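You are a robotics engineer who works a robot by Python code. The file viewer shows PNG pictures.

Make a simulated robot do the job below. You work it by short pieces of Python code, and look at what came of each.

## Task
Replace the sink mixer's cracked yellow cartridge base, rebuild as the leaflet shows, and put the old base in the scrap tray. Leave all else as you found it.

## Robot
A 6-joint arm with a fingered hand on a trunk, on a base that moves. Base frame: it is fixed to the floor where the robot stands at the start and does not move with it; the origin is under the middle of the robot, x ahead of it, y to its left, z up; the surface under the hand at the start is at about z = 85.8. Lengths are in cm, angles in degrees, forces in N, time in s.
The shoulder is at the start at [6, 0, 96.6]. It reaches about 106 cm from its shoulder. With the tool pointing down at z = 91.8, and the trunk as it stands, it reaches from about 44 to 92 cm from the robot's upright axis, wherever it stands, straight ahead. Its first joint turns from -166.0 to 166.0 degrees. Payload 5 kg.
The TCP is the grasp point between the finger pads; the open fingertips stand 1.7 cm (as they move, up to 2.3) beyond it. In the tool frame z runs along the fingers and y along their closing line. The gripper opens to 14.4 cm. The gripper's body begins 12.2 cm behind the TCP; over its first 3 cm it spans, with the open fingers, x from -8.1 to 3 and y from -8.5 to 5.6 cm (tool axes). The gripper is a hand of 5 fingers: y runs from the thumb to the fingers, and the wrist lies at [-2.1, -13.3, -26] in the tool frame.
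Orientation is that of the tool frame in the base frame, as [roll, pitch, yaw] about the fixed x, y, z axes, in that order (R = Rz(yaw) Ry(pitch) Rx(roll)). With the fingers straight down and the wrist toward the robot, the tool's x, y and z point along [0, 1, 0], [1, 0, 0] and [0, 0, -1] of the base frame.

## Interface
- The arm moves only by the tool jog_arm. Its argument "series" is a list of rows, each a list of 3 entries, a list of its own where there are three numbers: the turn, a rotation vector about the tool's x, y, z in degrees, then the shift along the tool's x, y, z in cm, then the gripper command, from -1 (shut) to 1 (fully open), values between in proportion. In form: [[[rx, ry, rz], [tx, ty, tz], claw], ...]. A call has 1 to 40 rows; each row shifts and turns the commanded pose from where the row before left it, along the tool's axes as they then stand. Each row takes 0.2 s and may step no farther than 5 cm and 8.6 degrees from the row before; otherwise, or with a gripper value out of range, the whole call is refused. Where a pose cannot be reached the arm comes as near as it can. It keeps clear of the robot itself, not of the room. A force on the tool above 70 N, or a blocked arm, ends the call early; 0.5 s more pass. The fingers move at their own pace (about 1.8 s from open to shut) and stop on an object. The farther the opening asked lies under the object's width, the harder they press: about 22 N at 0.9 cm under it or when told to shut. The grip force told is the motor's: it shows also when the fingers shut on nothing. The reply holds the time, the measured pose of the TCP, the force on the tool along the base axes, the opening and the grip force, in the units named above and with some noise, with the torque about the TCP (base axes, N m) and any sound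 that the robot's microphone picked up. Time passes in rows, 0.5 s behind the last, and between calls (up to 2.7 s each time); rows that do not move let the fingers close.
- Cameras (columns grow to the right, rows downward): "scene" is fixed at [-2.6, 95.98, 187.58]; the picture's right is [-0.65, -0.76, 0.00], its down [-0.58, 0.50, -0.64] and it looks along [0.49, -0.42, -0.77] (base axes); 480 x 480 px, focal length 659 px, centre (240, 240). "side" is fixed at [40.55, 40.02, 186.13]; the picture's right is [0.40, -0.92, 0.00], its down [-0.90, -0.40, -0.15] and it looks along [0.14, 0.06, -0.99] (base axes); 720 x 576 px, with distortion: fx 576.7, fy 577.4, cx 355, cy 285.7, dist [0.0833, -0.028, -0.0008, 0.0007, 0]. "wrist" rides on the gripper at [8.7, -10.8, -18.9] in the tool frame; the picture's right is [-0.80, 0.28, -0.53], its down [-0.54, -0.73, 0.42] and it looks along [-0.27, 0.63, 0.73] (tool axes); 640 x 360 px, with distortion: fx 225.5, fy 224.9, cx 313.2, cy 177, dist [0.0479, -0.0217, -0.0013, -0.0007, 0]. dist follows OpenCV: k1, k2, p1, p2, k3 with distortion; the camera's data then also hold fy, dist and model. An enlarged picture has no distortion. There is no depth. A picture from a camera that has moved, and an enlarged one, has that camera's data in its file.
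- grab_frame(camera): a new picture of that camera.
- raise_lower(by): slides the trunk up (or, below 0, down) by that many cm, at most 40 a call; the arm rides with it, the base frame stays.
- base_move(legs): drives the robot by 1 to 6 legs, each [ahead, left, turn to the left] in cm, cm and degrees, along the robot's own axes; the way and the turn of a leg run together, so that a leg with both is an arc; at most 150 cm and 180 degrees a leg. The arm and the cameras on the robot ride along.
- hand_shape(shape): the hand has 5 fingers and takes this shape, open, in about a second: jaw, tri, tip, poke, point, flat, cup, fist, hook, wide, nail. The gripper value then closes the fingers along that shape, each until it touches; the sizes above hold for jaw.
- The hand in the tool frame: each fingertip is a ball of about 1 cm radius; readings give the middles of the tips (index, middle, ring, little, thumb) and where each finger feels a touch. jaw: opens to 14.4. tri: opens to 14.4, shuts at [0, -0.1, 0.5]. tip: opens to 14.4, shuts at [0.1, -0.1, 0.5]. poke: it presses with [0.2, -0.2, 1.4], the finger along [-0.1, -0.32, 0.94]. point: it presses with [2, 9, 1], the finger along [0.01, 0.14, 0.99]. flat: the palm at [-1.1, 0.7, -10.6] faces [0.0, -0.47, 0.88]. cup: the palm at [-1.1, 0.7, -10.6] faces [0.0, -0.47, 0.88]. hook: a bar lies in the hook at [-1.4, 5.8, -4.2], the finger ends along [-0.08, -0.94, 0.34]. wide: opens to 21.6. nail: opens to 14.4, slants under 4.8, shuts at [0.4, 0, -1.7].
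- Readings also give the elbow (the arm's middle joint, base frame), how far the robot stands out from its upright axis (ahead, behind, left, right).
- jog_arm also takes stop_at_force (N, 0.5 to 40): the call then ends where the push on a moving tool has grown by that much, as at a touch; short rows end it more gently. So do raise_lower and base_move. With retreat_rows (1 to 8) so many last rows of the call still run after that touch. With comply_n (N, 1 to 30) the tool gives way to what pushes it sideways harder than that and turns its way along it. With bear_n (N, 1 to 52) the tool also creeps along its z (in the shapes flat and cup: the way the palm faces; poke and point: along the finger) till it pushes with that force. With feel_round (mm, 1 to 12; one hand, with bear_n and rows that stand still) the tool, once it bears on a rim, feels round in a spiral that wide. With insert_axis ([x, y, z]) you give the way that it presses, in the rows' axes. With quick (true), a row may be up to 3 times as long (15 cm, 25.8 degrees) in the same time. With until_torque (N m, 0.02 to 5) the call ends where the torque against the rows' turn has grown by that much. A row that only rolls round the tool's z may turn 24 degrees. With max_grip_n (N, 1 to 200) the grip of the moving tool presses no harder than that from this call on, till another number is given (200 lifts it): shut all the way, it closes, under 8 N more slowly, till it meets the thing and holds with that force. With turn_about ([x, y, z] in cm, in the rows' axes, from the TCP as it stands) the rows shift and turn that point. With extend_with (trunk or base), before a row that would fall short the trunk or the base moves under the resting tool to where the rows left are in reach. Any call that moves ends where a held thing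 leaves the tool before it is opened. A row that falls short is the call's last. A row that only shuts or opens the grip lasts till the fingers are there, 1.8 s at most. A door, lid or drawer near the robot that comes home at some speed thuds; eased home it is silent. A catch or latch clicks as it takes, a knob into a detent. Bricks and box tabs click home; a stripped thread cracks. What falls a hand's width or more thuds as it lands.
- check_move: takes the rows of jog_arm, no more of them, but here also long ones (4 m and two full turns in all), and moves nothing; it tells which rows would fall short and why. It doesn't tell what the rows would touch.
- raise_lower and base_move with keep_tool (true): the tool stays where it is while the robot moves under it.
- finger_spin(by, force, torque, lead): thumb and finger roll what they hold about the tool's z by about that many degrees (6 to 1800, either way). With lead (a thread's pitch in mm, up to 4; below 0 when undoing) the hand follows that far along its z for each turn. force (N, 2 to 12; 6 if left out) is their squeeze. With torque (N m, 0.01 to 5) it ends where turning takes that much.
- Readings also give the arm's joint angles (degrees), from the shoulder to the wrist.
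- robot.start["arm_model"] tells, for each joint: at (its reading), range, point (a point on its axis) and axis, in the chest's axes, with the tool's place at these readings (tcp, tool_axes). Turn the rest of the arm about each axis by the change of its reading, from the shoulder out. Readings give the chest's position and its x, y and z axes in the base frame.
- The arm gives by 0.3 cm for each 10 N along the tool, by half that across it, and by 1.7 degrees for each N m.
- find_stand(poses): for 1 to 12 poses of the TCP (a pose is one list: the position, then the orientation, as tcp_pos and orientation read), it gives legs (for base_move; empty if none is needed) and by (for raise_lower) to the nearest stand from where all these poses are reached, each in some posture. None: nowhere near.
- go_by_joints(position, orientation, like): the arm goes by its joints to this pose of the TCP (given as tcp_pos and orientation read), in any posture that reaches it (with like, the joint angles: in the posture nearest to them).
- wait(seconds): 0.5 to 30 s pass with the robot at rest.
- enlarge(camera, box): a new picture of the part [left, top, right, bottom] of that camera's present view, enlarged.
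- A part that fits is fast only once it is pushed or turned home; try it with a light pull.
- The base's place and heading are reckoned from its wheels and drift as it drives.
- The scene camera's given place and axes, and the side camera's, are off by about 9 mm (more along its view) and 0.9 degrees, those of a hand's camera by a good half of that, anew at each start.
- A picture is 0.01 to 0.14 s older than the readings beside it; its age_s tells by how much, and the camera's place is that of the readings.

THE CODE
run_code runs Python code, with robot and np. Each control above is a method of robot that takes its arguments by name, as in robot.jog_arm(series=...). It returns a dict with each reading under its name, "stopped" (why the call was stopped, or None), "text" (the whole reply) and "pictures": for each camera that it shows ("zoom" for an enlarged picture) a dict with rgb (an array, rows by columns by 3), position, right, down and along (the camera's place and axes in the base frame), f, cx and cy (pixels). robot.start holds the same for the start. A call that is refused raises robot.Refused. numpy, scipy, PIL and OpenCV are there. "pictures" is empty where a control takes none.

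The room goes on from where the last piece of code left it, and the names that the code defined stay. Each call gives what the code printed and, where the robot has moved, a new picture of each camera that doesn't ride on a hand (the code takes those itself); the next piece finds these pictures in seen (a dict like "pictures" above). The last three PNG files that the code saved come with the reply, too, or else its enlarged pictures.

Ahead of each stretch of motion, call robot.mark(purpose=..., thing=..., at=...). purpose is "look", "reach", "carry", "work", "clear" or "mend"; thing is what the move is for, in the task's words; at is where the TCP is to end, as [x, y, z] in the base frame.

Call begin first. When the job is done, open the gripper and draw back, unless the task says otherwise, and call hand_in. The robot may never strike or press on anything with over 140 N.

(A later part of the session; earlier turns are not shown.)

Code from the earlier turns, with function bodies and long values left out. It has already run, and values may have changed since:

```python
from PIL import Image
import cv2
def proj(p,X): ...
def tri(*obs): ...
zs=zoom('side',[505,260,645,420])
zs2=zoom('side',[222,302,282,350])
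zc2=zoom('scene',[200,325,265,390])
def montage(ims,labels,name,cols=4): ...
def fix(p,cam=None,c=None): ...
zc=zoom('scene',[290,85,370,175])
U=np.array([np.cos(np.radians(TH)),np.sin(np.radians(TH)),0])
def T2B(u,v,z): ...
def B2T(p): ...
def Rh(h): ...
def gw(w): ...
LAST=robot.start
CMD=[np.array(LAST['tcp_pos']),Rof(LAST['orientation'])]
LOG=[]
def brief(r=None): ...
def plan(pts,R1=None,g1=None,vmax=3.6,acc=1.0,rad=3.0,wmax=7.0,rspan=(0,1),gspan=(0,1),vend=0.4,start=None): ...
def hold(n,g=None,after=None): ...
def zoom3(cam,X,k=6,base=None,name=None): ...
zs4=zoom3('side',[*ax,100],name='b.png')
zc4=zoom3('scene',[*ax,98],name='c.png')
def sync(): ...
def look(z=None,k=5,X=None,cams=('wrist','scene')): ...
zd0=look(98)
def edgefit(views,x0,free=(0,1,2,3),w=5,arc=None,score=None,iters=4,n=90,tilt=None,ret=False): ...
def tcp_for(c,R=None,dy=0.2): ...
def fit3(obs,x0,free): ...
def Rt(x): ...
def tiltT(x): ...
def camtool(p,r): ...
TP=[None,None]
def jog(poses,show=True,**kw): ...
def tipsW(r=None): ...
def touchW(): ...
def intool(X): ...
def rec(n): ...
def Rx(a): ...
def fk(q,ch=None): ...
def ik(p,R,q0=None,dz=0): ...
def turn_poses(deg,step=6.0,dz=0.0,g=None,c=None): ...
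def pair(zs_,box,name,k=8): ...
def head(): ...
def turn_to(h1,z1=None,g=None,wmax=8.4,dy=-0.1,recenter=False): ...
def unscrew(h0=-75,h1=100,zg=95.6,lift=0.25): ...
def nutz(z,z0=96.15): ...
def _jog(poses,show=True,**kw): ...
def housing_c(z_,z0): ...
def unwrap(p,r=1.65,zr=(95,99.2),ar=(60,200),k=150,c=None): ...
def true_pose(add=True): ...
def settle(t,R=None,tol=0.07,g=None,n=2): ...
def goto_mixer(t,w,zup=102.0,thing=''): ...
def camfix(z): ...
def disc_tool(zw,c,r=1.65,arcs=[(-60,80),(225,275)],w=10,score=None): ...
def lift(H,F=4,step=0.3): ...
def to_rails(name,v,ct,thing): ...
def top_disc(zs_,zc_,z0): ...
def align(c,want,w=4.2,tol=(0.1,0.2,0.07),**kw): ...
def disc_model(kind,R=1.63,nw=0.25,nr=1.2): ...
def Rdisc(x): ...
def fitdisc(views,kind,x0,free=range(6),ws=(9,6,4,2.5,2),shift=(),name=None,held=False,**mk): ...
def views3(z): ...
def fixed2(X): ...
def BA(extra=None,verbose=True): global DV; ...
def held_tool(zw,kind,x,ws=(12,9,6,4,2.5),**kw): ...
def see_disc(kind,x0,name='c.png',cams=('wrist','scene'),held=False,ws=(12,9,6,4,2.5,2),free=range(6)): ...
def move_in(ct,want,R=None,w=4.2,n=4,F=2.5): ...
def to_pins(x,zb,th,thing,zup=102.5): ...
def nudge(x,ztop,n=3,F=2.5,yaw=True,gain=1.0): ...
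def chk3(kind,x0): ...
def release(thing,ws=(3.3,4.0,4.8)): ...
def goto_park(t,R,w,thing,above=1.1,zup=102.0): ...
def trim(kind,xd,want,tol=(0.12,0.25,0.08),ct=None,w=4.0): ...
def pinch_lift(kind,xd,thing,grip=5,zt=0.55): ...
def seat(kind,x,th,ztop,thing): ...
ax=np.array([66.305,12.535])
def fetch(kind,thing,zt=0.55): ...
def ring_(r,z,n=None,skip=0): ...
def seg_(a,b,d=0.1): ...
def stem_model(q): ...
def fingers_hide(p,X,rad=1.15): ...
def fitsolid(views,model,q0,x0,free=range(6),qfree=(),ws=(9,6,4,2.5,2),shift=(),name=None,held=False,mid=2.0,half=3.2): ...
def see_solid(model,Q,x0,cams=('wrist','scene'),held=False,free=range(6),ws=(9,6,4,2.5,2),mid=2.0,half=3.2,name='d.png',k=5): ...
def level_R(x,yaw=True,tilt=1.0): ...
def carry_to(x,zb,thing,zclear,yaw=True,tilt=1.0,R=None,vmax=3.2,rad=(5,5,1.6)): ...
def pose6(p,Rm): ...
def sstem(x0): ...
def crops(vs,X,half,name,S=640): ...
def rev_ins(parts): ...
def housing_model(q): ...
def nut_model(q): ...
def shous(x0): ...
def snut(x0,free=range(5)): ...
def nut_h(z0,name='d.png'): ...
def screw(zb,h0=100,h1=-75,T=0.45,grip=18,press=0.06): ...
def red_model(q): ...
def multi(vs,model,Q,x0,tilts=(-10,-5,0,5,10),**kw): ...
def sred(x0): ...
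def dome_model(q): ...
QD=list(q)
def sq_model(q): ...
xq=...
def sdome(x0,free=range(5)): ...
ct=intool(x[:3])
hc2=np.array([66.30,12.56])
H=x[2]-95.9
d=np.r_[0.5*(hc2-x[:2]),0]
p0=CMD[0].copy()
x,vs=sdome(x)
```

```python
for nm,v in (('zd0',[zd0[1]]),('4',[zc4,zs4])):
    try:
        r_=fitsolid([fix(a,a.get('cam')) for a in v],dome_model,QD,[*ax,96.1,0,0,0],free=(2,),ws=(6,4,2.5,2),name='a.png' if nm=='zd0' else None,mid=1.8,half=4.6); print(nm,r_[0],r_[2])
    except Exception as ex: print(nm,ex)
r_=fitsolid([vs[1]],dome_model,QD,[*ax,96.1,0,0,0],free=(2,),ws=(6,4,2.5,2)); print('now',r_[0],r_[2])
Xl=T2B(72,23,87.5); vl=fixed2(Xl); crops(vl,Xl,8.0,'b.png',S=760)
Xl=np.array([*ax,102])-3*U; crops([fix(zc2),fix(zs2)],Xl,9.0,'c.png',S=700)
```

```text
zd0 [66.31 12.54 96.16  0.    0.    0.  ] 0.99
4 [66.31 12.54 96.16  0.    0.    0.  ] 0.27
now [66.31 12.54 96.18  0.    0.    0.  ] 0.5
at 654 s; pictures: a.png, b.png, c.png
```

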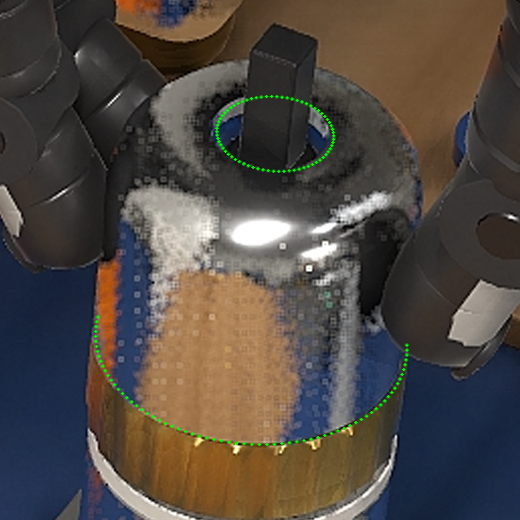

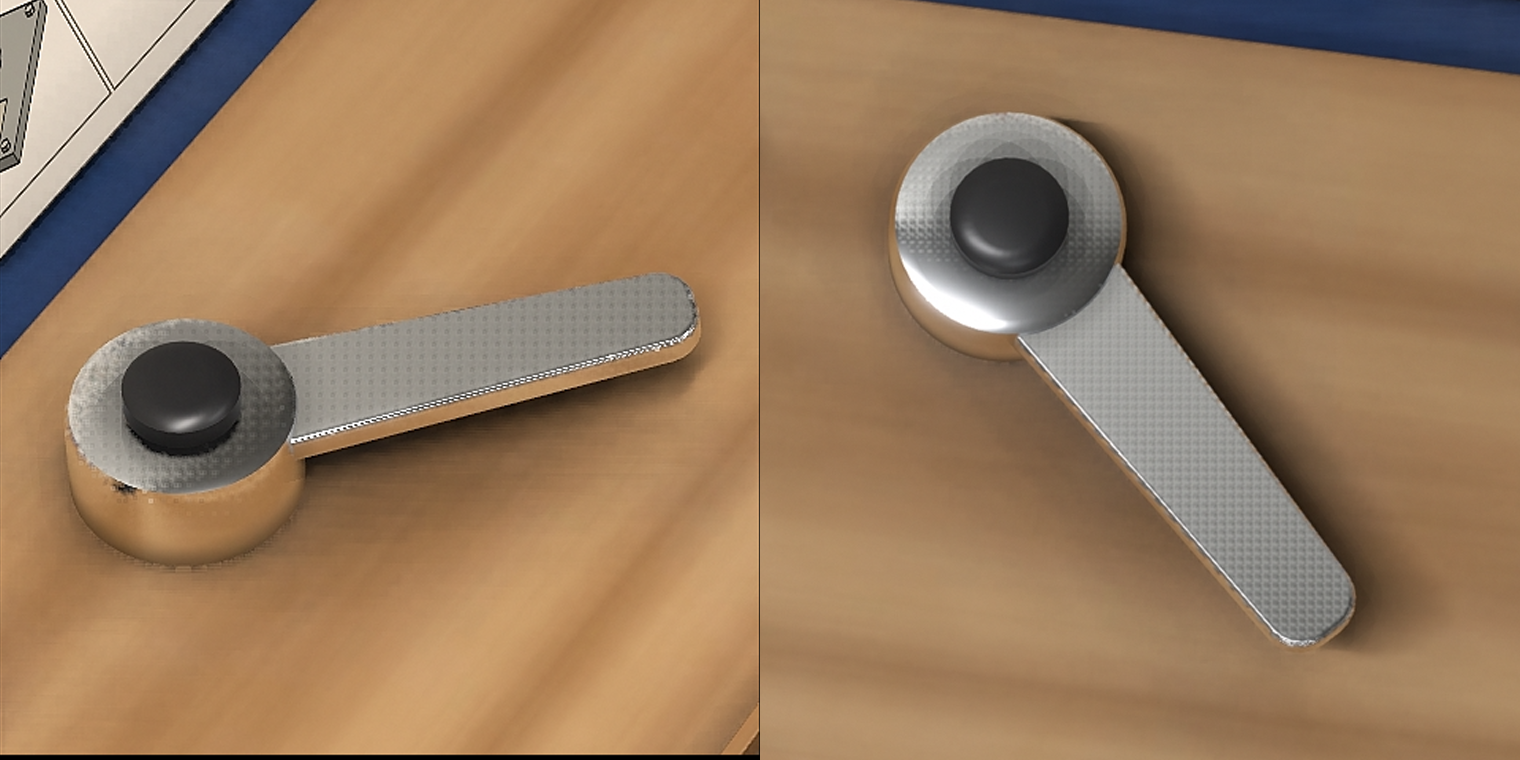

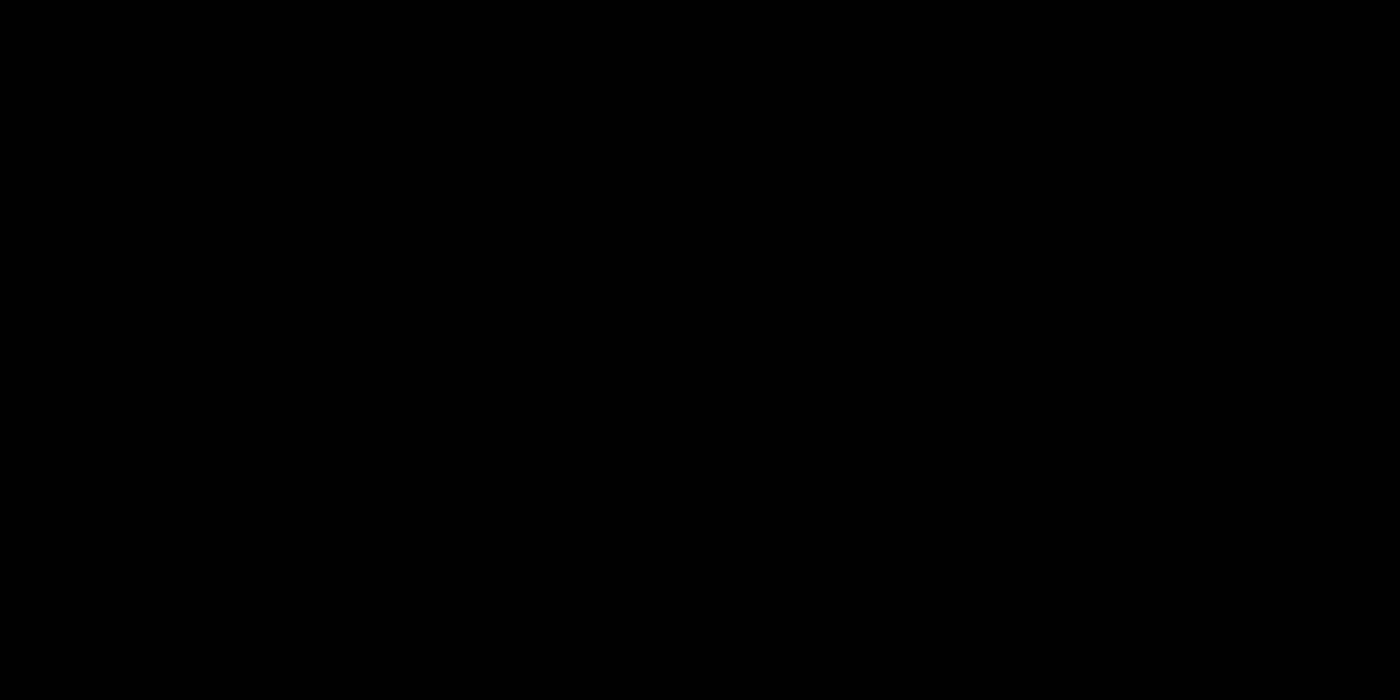

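```python
def lever_model(q):
    R,h1,Rc,hc,w0,w1,zt0,zt1,th,L=q
    E=[ring_(R,0,120),ring_(R-0.03,h1,120),ring_(Rc,hc,60)]
    for s in(1,-1):
        E.append(seg_([s*w0,2.5,zt0],[s*w1,9.7,zt1],0.1501)); E.append(seg_([s*w0,2.5,zt0-th],[s*w1,9.7,zt1-th],0.1501))
    E.append(seg_([-.3,L,zt1],[.3,L,zt1],0.0999))
    def ins(Q,m=0.03):
        r=np.hypot(Q[...,0],Q[...,1]); z=Q[...,2]; a=(Q[...,1]-2.5)/7.2; zt=zt0+(zt1-zt0)*a
        return ((r<R-m-0.03)&(z>m)&(z<h1-m))|((r<Rc-m)&(z>m)&(z<hc-m))|((Q[...,1]>0)&(Q[...,1]<L-m)&(np.abs(Q[...,0])<w0+(w1-w0)*a-m)&(z<zt-m)&(z>zt-th+m))
    P=np.vstack([e[0] for e in E]); T=np.vstack([e[1] for e in E]); keep=np.ones(len(P),bool); keep[120:240]=~((np.sin(np.linspace(0,2*np.pi,120,endpoint=False))>0.78))
    return P[keep],T[keep],ins
def showfit(views,model,q,x,name,X=None,half=8,S=760):
    P,T,ins=model(q); Rm=Rdisc(x); W=x[:3]+P@Rm.T; X=x[:3]+Rm@[0,3.8,1.5] if X is None else X; tiles=[]
    for p in views:
        o=(np.array(p['position'])-x[:3])@Rm; d=o-P; d/=np.linalg.norm(d,axis=1)[:,None]
        vis=~ins(P[:,None]+np.arange(0.05,8,0.05)[None,:,None]*d[:,None]).any(1)
        c=proj(p,X); k=S/2/(half*p['f']/np.linalg.norm(X-p['position']))
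        M=np.array([[k,0,S/2-k*c[0]],[0,k,S/2-k*c[1]]]); im=cv2.warpAffine(p['rgb'],M,(S,S),flags=cv2.INTER_CUBIC)
        for a in (proj(p,W[vis])-c)*k+S/2: cv2.circle(im,tuple(int(b*16) for b in a),16,(0,255,0),-1,cv2.LINE_AA,4)
        tiles.append(Image.fromarray(im))
    montage(tiles,['']*len(tiles),name,cols=len(tiles))
# rough points first
def crop_px(p,X,half,S,u,v):
    c=proj(p,X); k=S/2/(half*p['f']/np.linalg.norm(X-p['position'])); return p,c[0]+(u-S/2)/k,c[1]+(v-S/2)/k
Xl=T2B(72,23,87.5)
for nm,a,b in [('cap',(181,384),(1009-760,215)),('rootL',(290,441),(1019-760,335)),('rootR',(272,346),(1119-760,265)),('tip',(697,300),(1334-760,633))]:
    X,e=tri(crop_px(vl[0],Xl,8,760,*a),crop_px(vl[1],Xl,8,760,*b)); print(nm,X,B2T(X),e)
```

```text
cap [64.26 46.46 88.8 ] [74.85 26.17 88.8 ] [0.0, 0.0]
rootL [62.19 45.29 87.87] [72.54 25.64 87.87] [0.01, 0.01]
rootR [64.38 43.96 87.95] [74.26 23.73 87.95] [0.03, 0.03]
tip [58.91 36.83 88.67] [66.97 18.46 88.67] [0.01, 0.01]
at 654 s; pictures: none, as the robot has not moved
```

```python
yaw0=np.degrees(np.arctan2(18.46-26.17,66.97-74.85))+180; print(yaw0)
QL=[2.4,2.1,1.2,2.9,1.3,0.9,2.1,2.72,0.55,11.0]
xl,q,e,_=fitsolid(vl,lever_model,QL,[64.26,46.46,85.85,0,0,yaw0],free=(0,1,5),ws=(7,5,3,2)); print(xl,e)
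xl,q,e,_=fitsolid(vl,lever_model,QL,xl,free=(0,1,5),qfree=range(10),ws=(6,4,3,2,2)); print(xl,q,e); QL=list(q)
showfit(vl,lever_model,QL,xl,'a.png')
for nm in ['zs','zc','zs2','zc2','zs3','zc3','MS','MC','S0','C0']:
    v=globals()[nm]; cam='side' if v['position'][0]>20 else 'scene'; print(nm,cam,v['rgb'].shape,round(v['f']),proj(fix(v,cam),[*ax,102]))
```

```text
44.37524717871827
[64.31 46.48 85.85  0.    0.   44.53] 0.67
Traceback (most recent call last):
  File "code161", line 4, in <module>
    xl,q,e,_=fitsolid(vl,lever_model,QL,xl,free=(0,1,5),qfree=range(10),ws=(6,4,3,2,2)); print(xl,q,e); QL=list(q)
             ~~~~~~~~^^^^^^^^^^^^^^^^^^^^^^^^^^^^^^^^^^^^^^^^^^^^^^^^^^^^^^^^^^^^^^^^^^
  File "code117", line 55, in fitsolid
    s_=least_squares(res,np.r_[x[free],q[qfree],sh[list(shift)].ravel()],loss='cauchy',f_scale=0.7)
  File "code117", line 54, in res
    return np.concatenate([((np.atleast_2d(proj(p,X[ok]))+ss[j]-e)*nn).sum(1) for p,ok,e,nn,j in E if ok.any()]+[ss.ravel()*0.05])
                                                  ~^^^^
IndexError: boolean index did not match indexed array along axis 0; size of axis is 509 but size of corresponding boolean axis is 473
at 654 s; pictures: none, as the robot has not moved
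```

```python
def segn(a,b,n):
    a,b=np.array(a,float),np.array(b,float); t=(np.arange(n)+.5)/n
    return a+t[:,None]*(b-a),np.tile((b-a)/np.linalg.norm(b-a),(n,1))
def lever_model(q):
    R,h1,Rc,hc,w0,w1,zt0,zt1,th,L=q
    E=[ring_(R,0,120),ring_(R-0.03,h1,120),ring_(Rc,hc,60)]
    for s in(1,-1):
        E.append(segn([s*w0,2.5,zt0],[s*w1,9.7,zt1],45)); E.append(segn([s*w0,2.5,zt0-th],[s*w1,9.7,zt1-th],45))
    E.append(segn([-.3,L,zt1+.1],[.3,L,zt1+.1],6))
    def ins(Q,m=0.03):
        r=np.hypot(Q[...,0],Q[...,1]); z=Q[...,2]; a=(Q[...,1]-2.5)/7.2; zt=zt0+(zt1-zt0)*a
        return ((r<R-m-0.03)&(z>m)&(z<h1-m))|((r<Rc-m)&(z>m)&(z<hc-m))|((Q[...,1]>0)&(Q[...,1]<L-m)&(np.abs(Q[...,0])<w0+(w1-w0)*a-m)&(z<zt-m)&(z>zt-th+m))
    P=np.vstack([e[0] for e in E]); T=np.vstack([e[1] for e in E]); keep=np.ones(len(P),bool); keep[120:240]=~((np.sin(np.linspace(0,2*np.pi,120,endpoint=False))>0.78))
    return P[keep],T[keep],ins
xl,q,e,_=fitsolid(vl,lever_model,QL,xl,free=(0,1,5),qfree=range(10),ws=(6,4,3,2,2)); print(xl,q,e); QL=list(q)
showfit(vl,lever_model,QL,xl,'a.png')
for nm in ['zs','zc','zs2','zc2','zs3','zc3','MS','MC','S0','C0']:
    v=globals()[nm]; cam='side' if v['position'][0]>20 else 'scene'; print(nm,cam,v['rgb'].shape,round(v['f']),proj(fix(v,cam),[*ax,102]))
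```

```text
[64.27 46.46 85.85  0.    0.   44.57] [ 2.42  2.26  1.24  2.86  1.32  0.98  2.14  2.7   0.67 10.98] 0.24
zs side (579, 720, 3) 2106 [443.85 129.54]
zc scene (480, 480, 3) 3517 [232.62 102.26]
zs2 side (579, 720, 3) 6957 [4486.78  -74.6 ]
zc2 scene (480, 480, 3) 4869 [  949.79 -1630.77]
zs3 side (579, 720, 3) 1762 [1349.83  321.67]
zc3 scene (480, 480, 3) 1130 [391.91 -95.76]
MS side (1800, 2880, 3) 2307 [2377.73 1182.82]
MC scene (1920, 1920, 3) 2638 [1314.46  416.67]
S0 side (576, 720, 3) 577 [597.88 295.78]
C0 scene (480, 480, 3) 659 [328.62 104.17]
at 654 s; pictures: a.png
```

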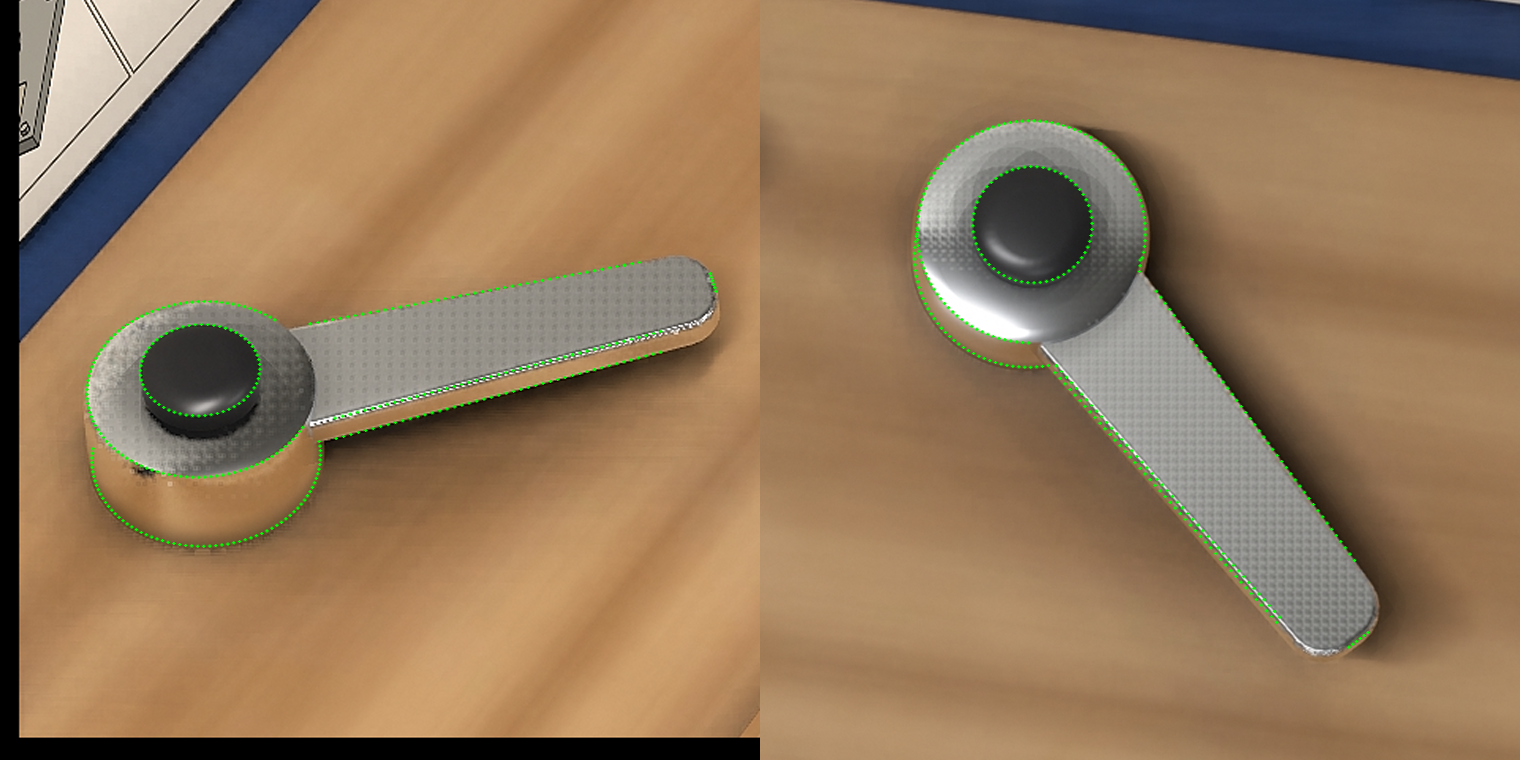

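```python
v0=[fix(zc,'scene'),fix(zs,'side')]
xl0,q,e,_=fitsolid(v0,lever_model,QL,[*ax,101.05,0,0,0],free=(0,1,2,5),ws=(8,5,3,2,2)); print('seated lever',xl0,e)
showfit(v0,lever_model,QL,xl0,'a.png')
for h in (-45,-30,-20):
    print(h,ik(np.array([*ax,102.7]),Rh(h)),ik(np.r_[xl[:2],87.6],Rh(h+44.6)))
```

```text
seated lever [ 66.29  12.55 101.04   0.     0.     0.36] 0.26
-45 (array([-23.,  14.,  83., -60.,  84.,  52.]), np.float64(0.0)) (array([-45.,  35.,  75., -50.,  56.,  49.]), np.float64(0.0))
-30 (array([-20.,   9.,  89., -52.,  71.,  42.]), np.float64(0.0)) (array([-42.,  32.,  79., -38.,  44.,  32.]), np.float64(0.0))
-20 (array([-18.,   7.,  92., -44.,  63.,  32.]), np.float64(0.0)) (array([-40.,  31.,  81., -27.,  39.,  16.]), np.float64(0.0))
at 654 s; pictures: a.png
```

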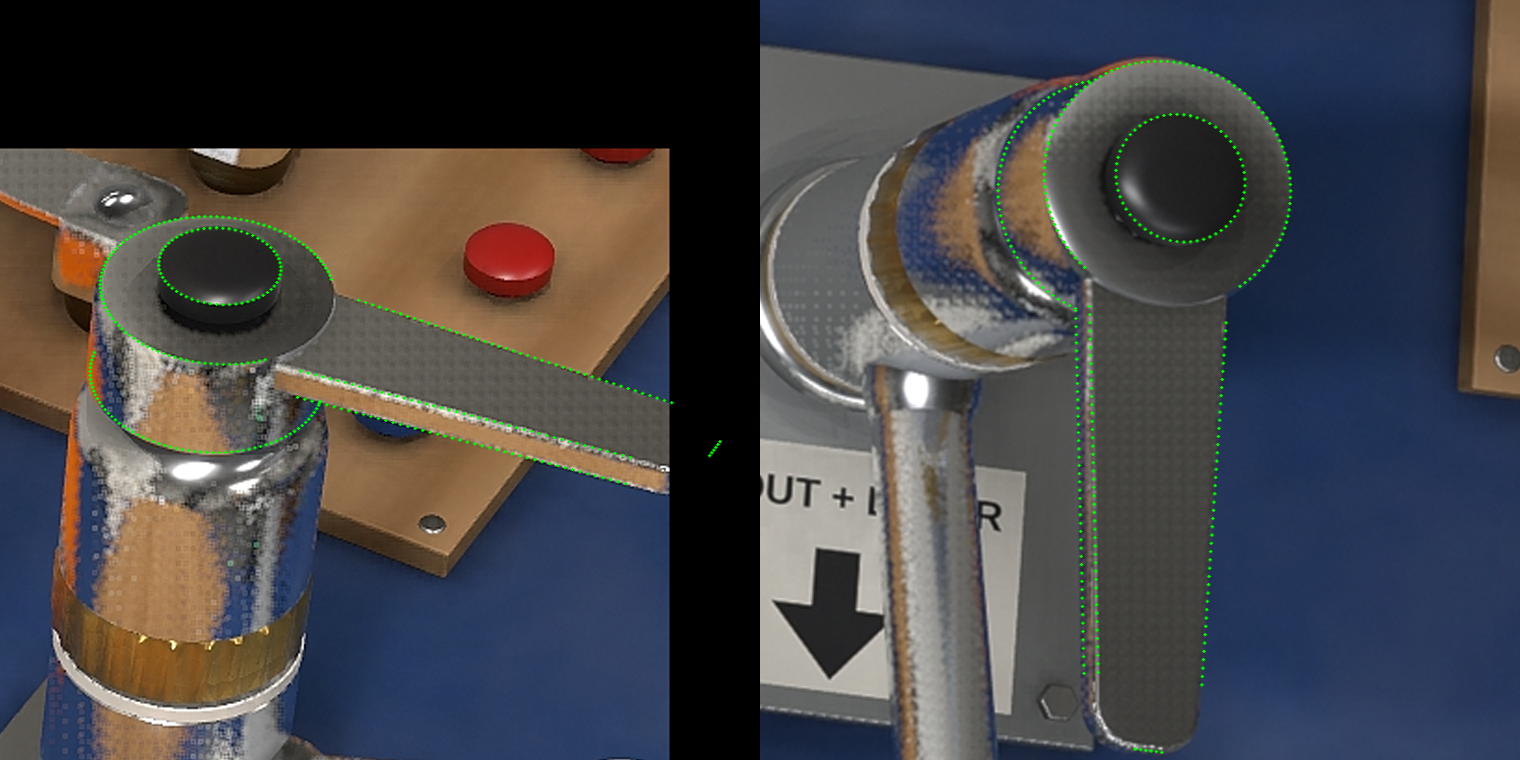

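```python
release('chrome dome',ws=(5.2,6.2,7.0))
Rl=Rh(-0.5); t=np.r_[xl[:2],87.65]-Rl@np.array([0.03,-0.08,0])
robot.mark(purpose='reach',thing='lever',at=t.tolist())
jog(plan([[CMD[0][0],CMD[0][1],106.4],T2B(72,12,106.4),[t[0],t[1],98],t+[0,0,1.2]],Rl,gw(6.4),rad=[2.2,6,4],gspan=(0.3,0.7),rspan=(0.2,0.85),acc=0.8,vend=0.3))
z=look(X=xl[:3]+[0,0,1.5],k=4,cams=('wrist',)); vs=[camfix(z[0])]
x,_,e,_=fitsolid(vs,lever_model,QL,xl,free=(0,1),held=True,name='d.png',mid=1.5,half=5); print(x,e,intool(x[:3]),intool(xl[:3]))
vq=fixed2([*ax,100]); xq,q,e,_=fitsolid(vq,sq_model,[0.43,0,1.6],xq,free=(0,1,2,5),ws=(4,3,2,2),name='c.png',mid=-0.8,half=3); print('square',xq,e)
xdm,q,e,_=fitsolid(vq,dome_model,QD,[*ax,96.16,0,0,0],free=range(5),ws=(4,3,2,2)); print('dome',xdm,e)
```

```text
t 660.4 tcp [64.37, 46.54, 88.73] ori [-179.8, 0.3, 89.4] F [0.3, 0.1, 0.6] M [0.02, 0.0, -0.02] w 6.43 gf 0.1 stop None
    fingertips: [[1.31, 4.22, 0.61], [-1.28, 4.22, 0.49], [-3.52, -0.94, -7.82], [-5.22, -1.21, -8.63], [0.0, -4.31, 0.43]]
    joint angles: [-44.6, 33.9, 0.0, 73.7, -49.6, 58.3, 46.7]
    joints allow a turn about the tool's z of: [50.0, -110.0]
    cmd [64.34 46.43 88.85] true [64.37 46.59 88.78] dT [ 0.07  0.15 -0.07] drot [-0.17  0.24 -0.08]
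[64.18 46.5  85.85  0.    0.   44.57] 0.47 [-0.08 -0.17  2.93] [-0.12 -0.09  2.93]
square [ 66.3   12.55 102.58   0.     0.     1.98] 0.25
dome [66.35 12.55 96.15  0.17  0.05  0.  ] 0.25
at 660 s; pictures: scene, side, a.png, d.png, c.png
```

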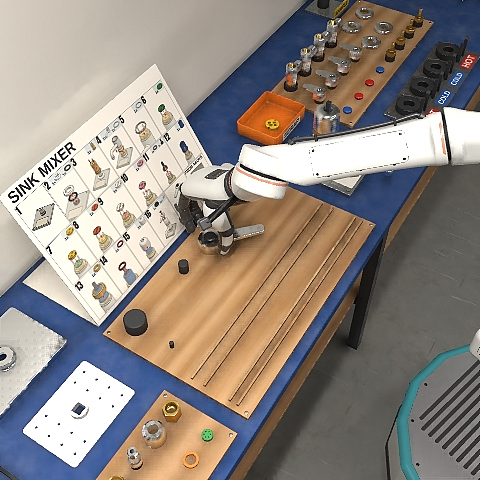

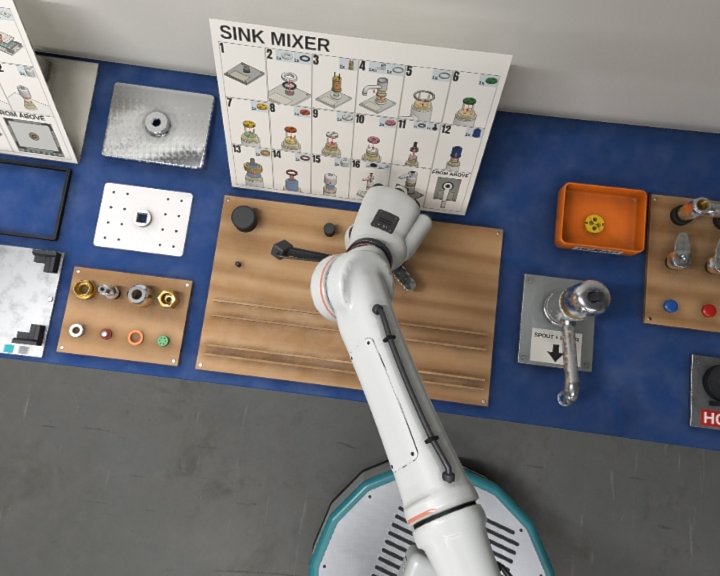

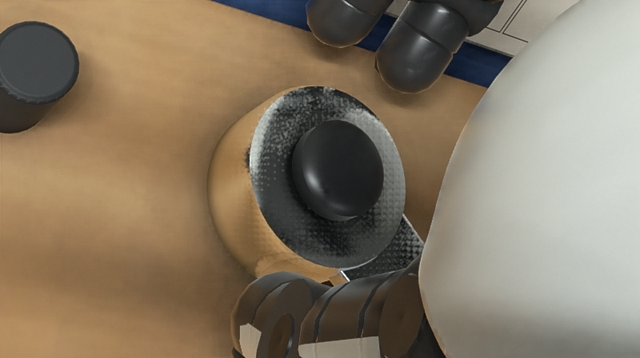

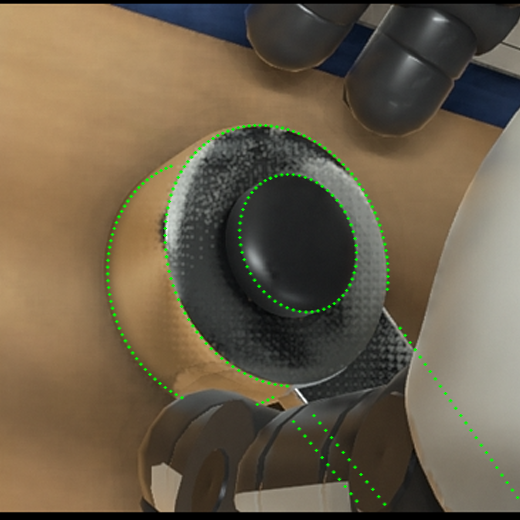

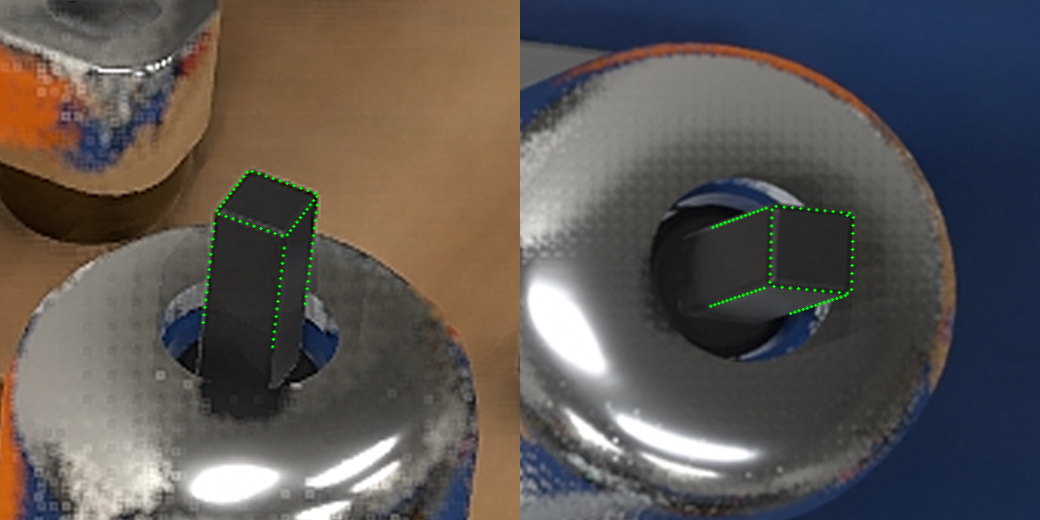

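```python
move_in(np.array([-0.1,-0.13,2.93]),np.array([0.02,-0.06,1.82]),w=5.7,n=4)
print(LAST['stopped'],intool(xl[:3]),LAST.get('touch'))
jog(hold(3,-1),max_grip_n=18,show=False); brief()
robot.mark(purpose='carry',thing='lever',at=[*ax,102.8])
jog([(CMD[0]+[0,0,d],CMD[1],-1) for d in (0.15,0.4,0.8,1.4)],show=False); brief()
x0=xl.copy(); x0[2]+=1.35
z=[zoom3('wrist',x0[:3]+[0,0,1.5],k=4),zoom3('scene',x0[:3]+Rdisc(x0)@[0,3.8,1.5],k=6)]; vs=[camfix(z[0]),fix(z[1])]
x,_,e,_=fitsolid(vs,lever_model,QL,x0,held=True); print(x,e,intool(x[:3])); showfit(vs,lever_model,QL,x,'a.png')
```

```text
None [0.18 0.01 1.75] None
t 663.5 tcp [64.28, 46.36, 87.7] ori [-179.9, 0.2, 89.5] F [0.4, 0.8, -0.3] M [-0.02, -0.01, -0.01] w 4.16 gf 17.8 stop None
    mean force: [0.19, -0.03, 0.01]
    fingertips: [[1.27, 3.18, 0.57], [-1.32, 2.93, 0.42], [-3.56, -0.9, -9.0], [-5.26, -0.85, -9.78], [-0.02, -3.21, 0.38]]
    touch: [[0.99, 2.41, 0.57], [-0.77, 2.4, 0.51], -, -, [0.08, -2.38, 0.41]]
    joint angles: [-44.6, 33.9, 0.0, 75.5, -49.9, 56.5, 48.5]
    joints allow a turn about the tool's z of: [50.0, -110.0]
t 664.7 tcp [64.18, 46.3, 89.13] ori [-179.9, 0.2, 89.4] F [0.1, -0.7, -0.8] M [-0.01, 0.02, 0.02] w 4.11 gf 17.9 stop None
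    fingertips: [[1.27, 3.18, 0.57], [-1.32, 2.93, 0.42], [-3.6, -0.62, -9.33], [-5.28, -0.74, -9.96], [-0.02, -3.21, 0.38]]
    touch: [[1.0, 2.38, 0.64], [-0.91, 2.5, 0.56], -, -, [0.16, -2.42, 0.37]]
    joint angles: [-44.6, 33.3, 0.0, 74.2, -49.5, 58.3, 46.6]
    joints allow a turn about the tool's z of: [50.0, -110.0]
[64.3  46.57 87.49  0.94  0.9  44.09] 0.45 [0.26 0.04 1.65]
at 665 s; pictures: scene, side, a.png
```

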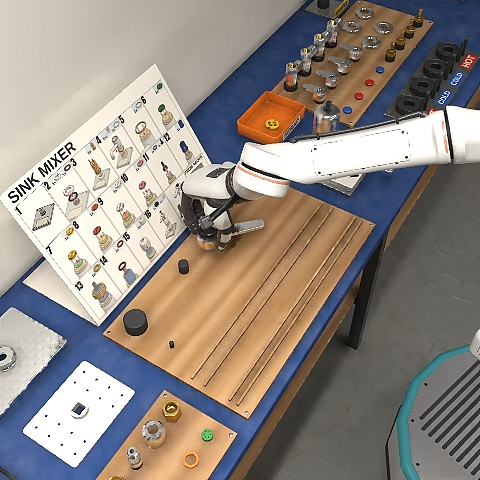

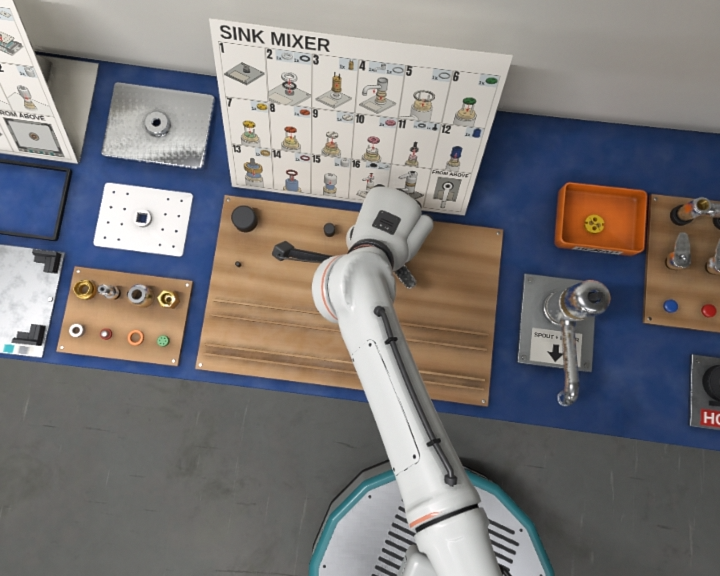

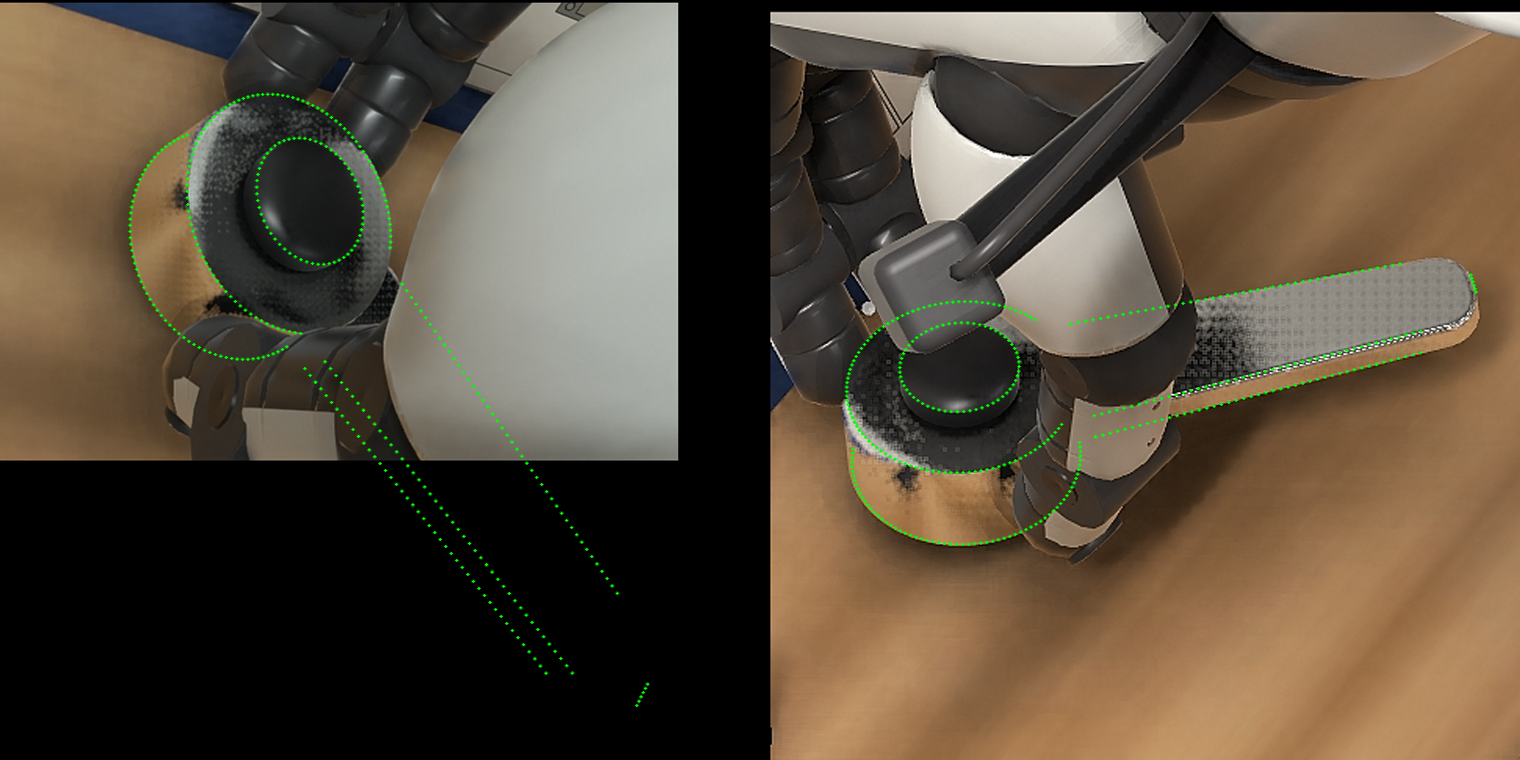

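```python
x0=np.r_[TP[0]+TP[1]@[0.13,0.0,1.78],0,0,44.5]
x,_,e,s=fitsolid(vs,lever_model,QL,x0,held=True,free=(0,1,3,4,5),shift=(0,),ws=(6,4,3,2)); print(x,e,intool(x[:3]),s)
xw_,_,e,s=fitsolid(vs[:1],lever_model,QL,x,held=True,free=(0,1),ws=(6,4,3,2)); print(xw_,e,intool(xw_[:3]))
ct=intool(xw_[:3]); Rp=TP[1].T@Rdisc(x)
xx=x.copy(); xx[5]-=1.5; R=level_R(xx,yaw=True,tilt=0.6); t=np.array([66.30,12.54,103.15])-R@ct
robot.mark(purpose='carry',thing='lever',at=t.tolist())
jog(plan([[CMD[0][0],CMD[0][1],101],T2B(70.5,8,107),[t[0],t[1],107],t],R,rad=[5,5,1.3],acc=0.6,vmax=3.2,vend=0.25,rspan=(0.2,0.88)))
x0=pose6(TP[0]+TP[1]@ct,TP[1]@Rp); print(x0,head())
def lever_views(x0):
    z=[zoom3('wrist',x0[:3]+[0,0,0],k=3.5),zoom3('scene',x0[:3]+Rdisc(x0)@[0,3.8,0.5],k=5.5),zoom3('side',x0[:3]+Rdisc(x0)@[0,3.8,0.5],k=6)]
    return [camfix(z[0]),fix(z[1]),fix(z[2])]
vs=lever_views(x0); showfit(vs,lever_model,QL,x0,'a.png',S=640,X=x0[:3]+Rdisc(x0)@[0,3,0])
```

```text
[64.4  46.57 87.36  1.54  0.23 45.02] 0.39 [0.26 0.13 1.78] [[0.86 0.87]]
[64.39 46.54 87.36  1.54  0.23 45.02] 0.48 [0.23 0.13 1.78]
t 669.2 tcp [65.93, 12.42, 104.99] ori [-180.0, 1.3, 46.2] F [-0.3, -0.2, -1.1] M [0.05, 0.01, 0.03] w 4.08 gf 17.4 stop None
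    fingertips: [[1.27, 3.18, 0.57], [-1.32, 2.93, 0.42], [-3.6, -0.62, -9.33], [-5.28, -0.74, -9.96], [-0.02, -3.21, 0.38]]
    touch: [[0.99, 2.46, 0.58], [-0.9, 2.4, 0.44], -, -, [0.08, -2.43, 0.44]]
    joint angles: [-22.6, 13.4, 0.0, 80.7, -61.2, 87.6, 46.9]
    joints allow a turn about the tool's z of: [50.0, -150.0]
    cmd [ 66.08  12.49 104.94] true [ 65.94  12.41 104.96] dT [-0.15 -0.04  0.02] drot [0.01 0.17 0.17]
[ 66.16  12.45 103.18   0.63   0.05   1.79] -44.01627431655598
at 669 s; pictures: scene, side, a.png
```

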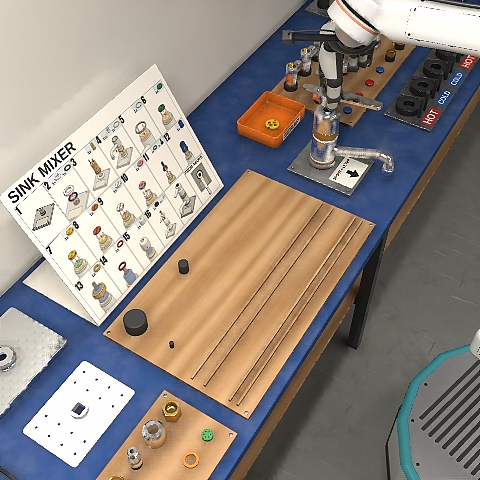

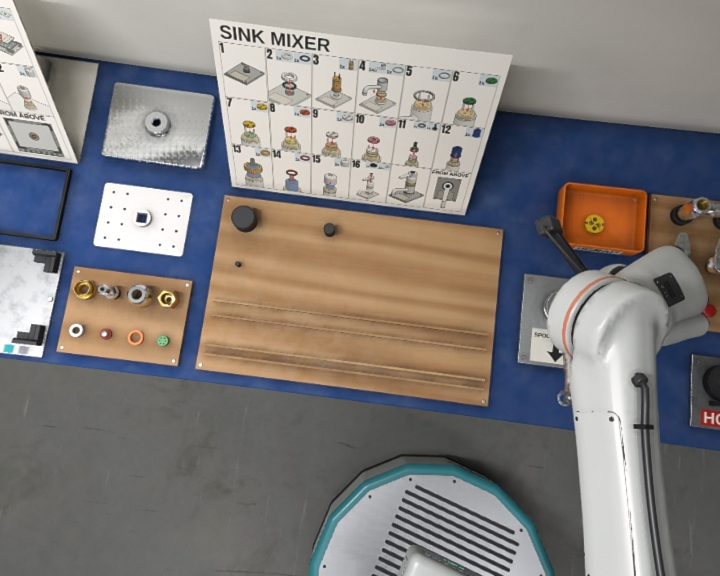

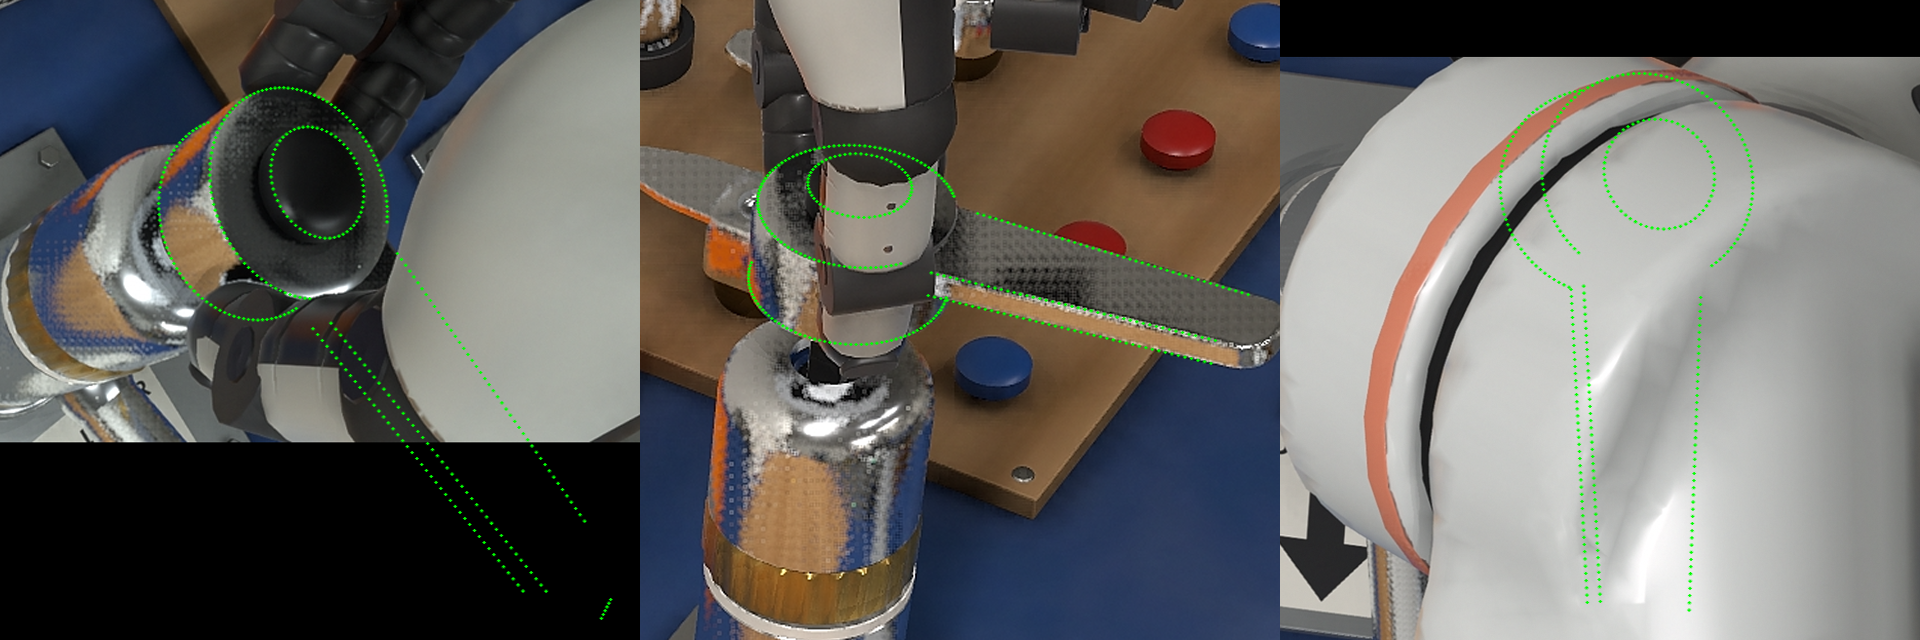

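```python
def rim_model(q):
    P,T=ring_(q[0],0,160); return P,T,rev_ins([(-1,q[0],0,3.4),(-1,2.75,-1.7,-0.02)])
def lever_now(x0,name='a.png'):
    vs=[camfix(zoom3('wrist',x0[:3]+[0,0,-2.0],k=3.2)),fix(zoom3('scene',x0[:3]+Rdisc(x0)@[0,4.3,0.5],k=5.5))]
    xa,_,ea,_=fitsolid(vs[:1],rim_model,[2.7],[*xdm[:3],0,0,0],free=(0,1),held=True,ws=(8,5,3,2),name='b.png',mid=0,half=4); dl=xa[:3]-xdm[:3]; print('   rim seen off by',dl,ea)
    out=[]
    for k in (0,1):
        w=dict(vs[0]); w['position']=w['position']-k*dl
        for fr in ((0,1,5),(0,1,2,5),(0,1,3,4,5)):
            x,_,e,_=fitsolid([w,vs[1]],lever_model,QL,x0,held=True,free=fr,ws=(7,5,3,2,2)); print('   ',k,fr,x,e); out.append(x)
    for j,v in enumerate([w,vs[1]]):
        x,_,e,_=fitsolid([v],lever_model,QL,x0,held=True,free=(0,1,5) if j else (0,1),ws=(7,5,3,2,2)); print('    single',j,x,e)
    showfit([w,vs[1]],lever_model,QL,out[4],name,S=760,X=x0[:3]+Rdisc(x0)@[0,3,0])
    return out,[w,vs[1]]
out,vs=lever_now(x0)
```

```text
rim seen off by [-0.05 -0.02  0.  ] 0.22
    0 (0, 1, 5) [ 66.15  12.47 103.18   0.63   0.05   2.25] 0.49
    0 (0, 1, 2, 5) [ 66.15  12.46 103.17   0.63   0.05   2.27] 0.5
    0 (0, 1, 3, 4, 5) [ 66.11  12.44 103.18   0.49   1.28   0.57] 0.48
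    1 (0, 1, 5) [ 66.2   12.48 103.18   0.63   0.05   2.19] 0.49
    1 (0, 1, 2, 5) [ 66.21  12.45 103.13   0.63   0.05   2.43] 0.47
    1 (0, 1, 3, 4, 5) [ 66.14  12.45 103.18   0.4    1.77  -0.09] 0.3
    single 0 [ 66.21  12.48 103.18   0.63   0.05   1.79] 0.47
    single 1 [ 66.14  12.52 103.18   0.63   0.05   2.66] 0.48
at 669 s; pictures: b.png, a.png
```

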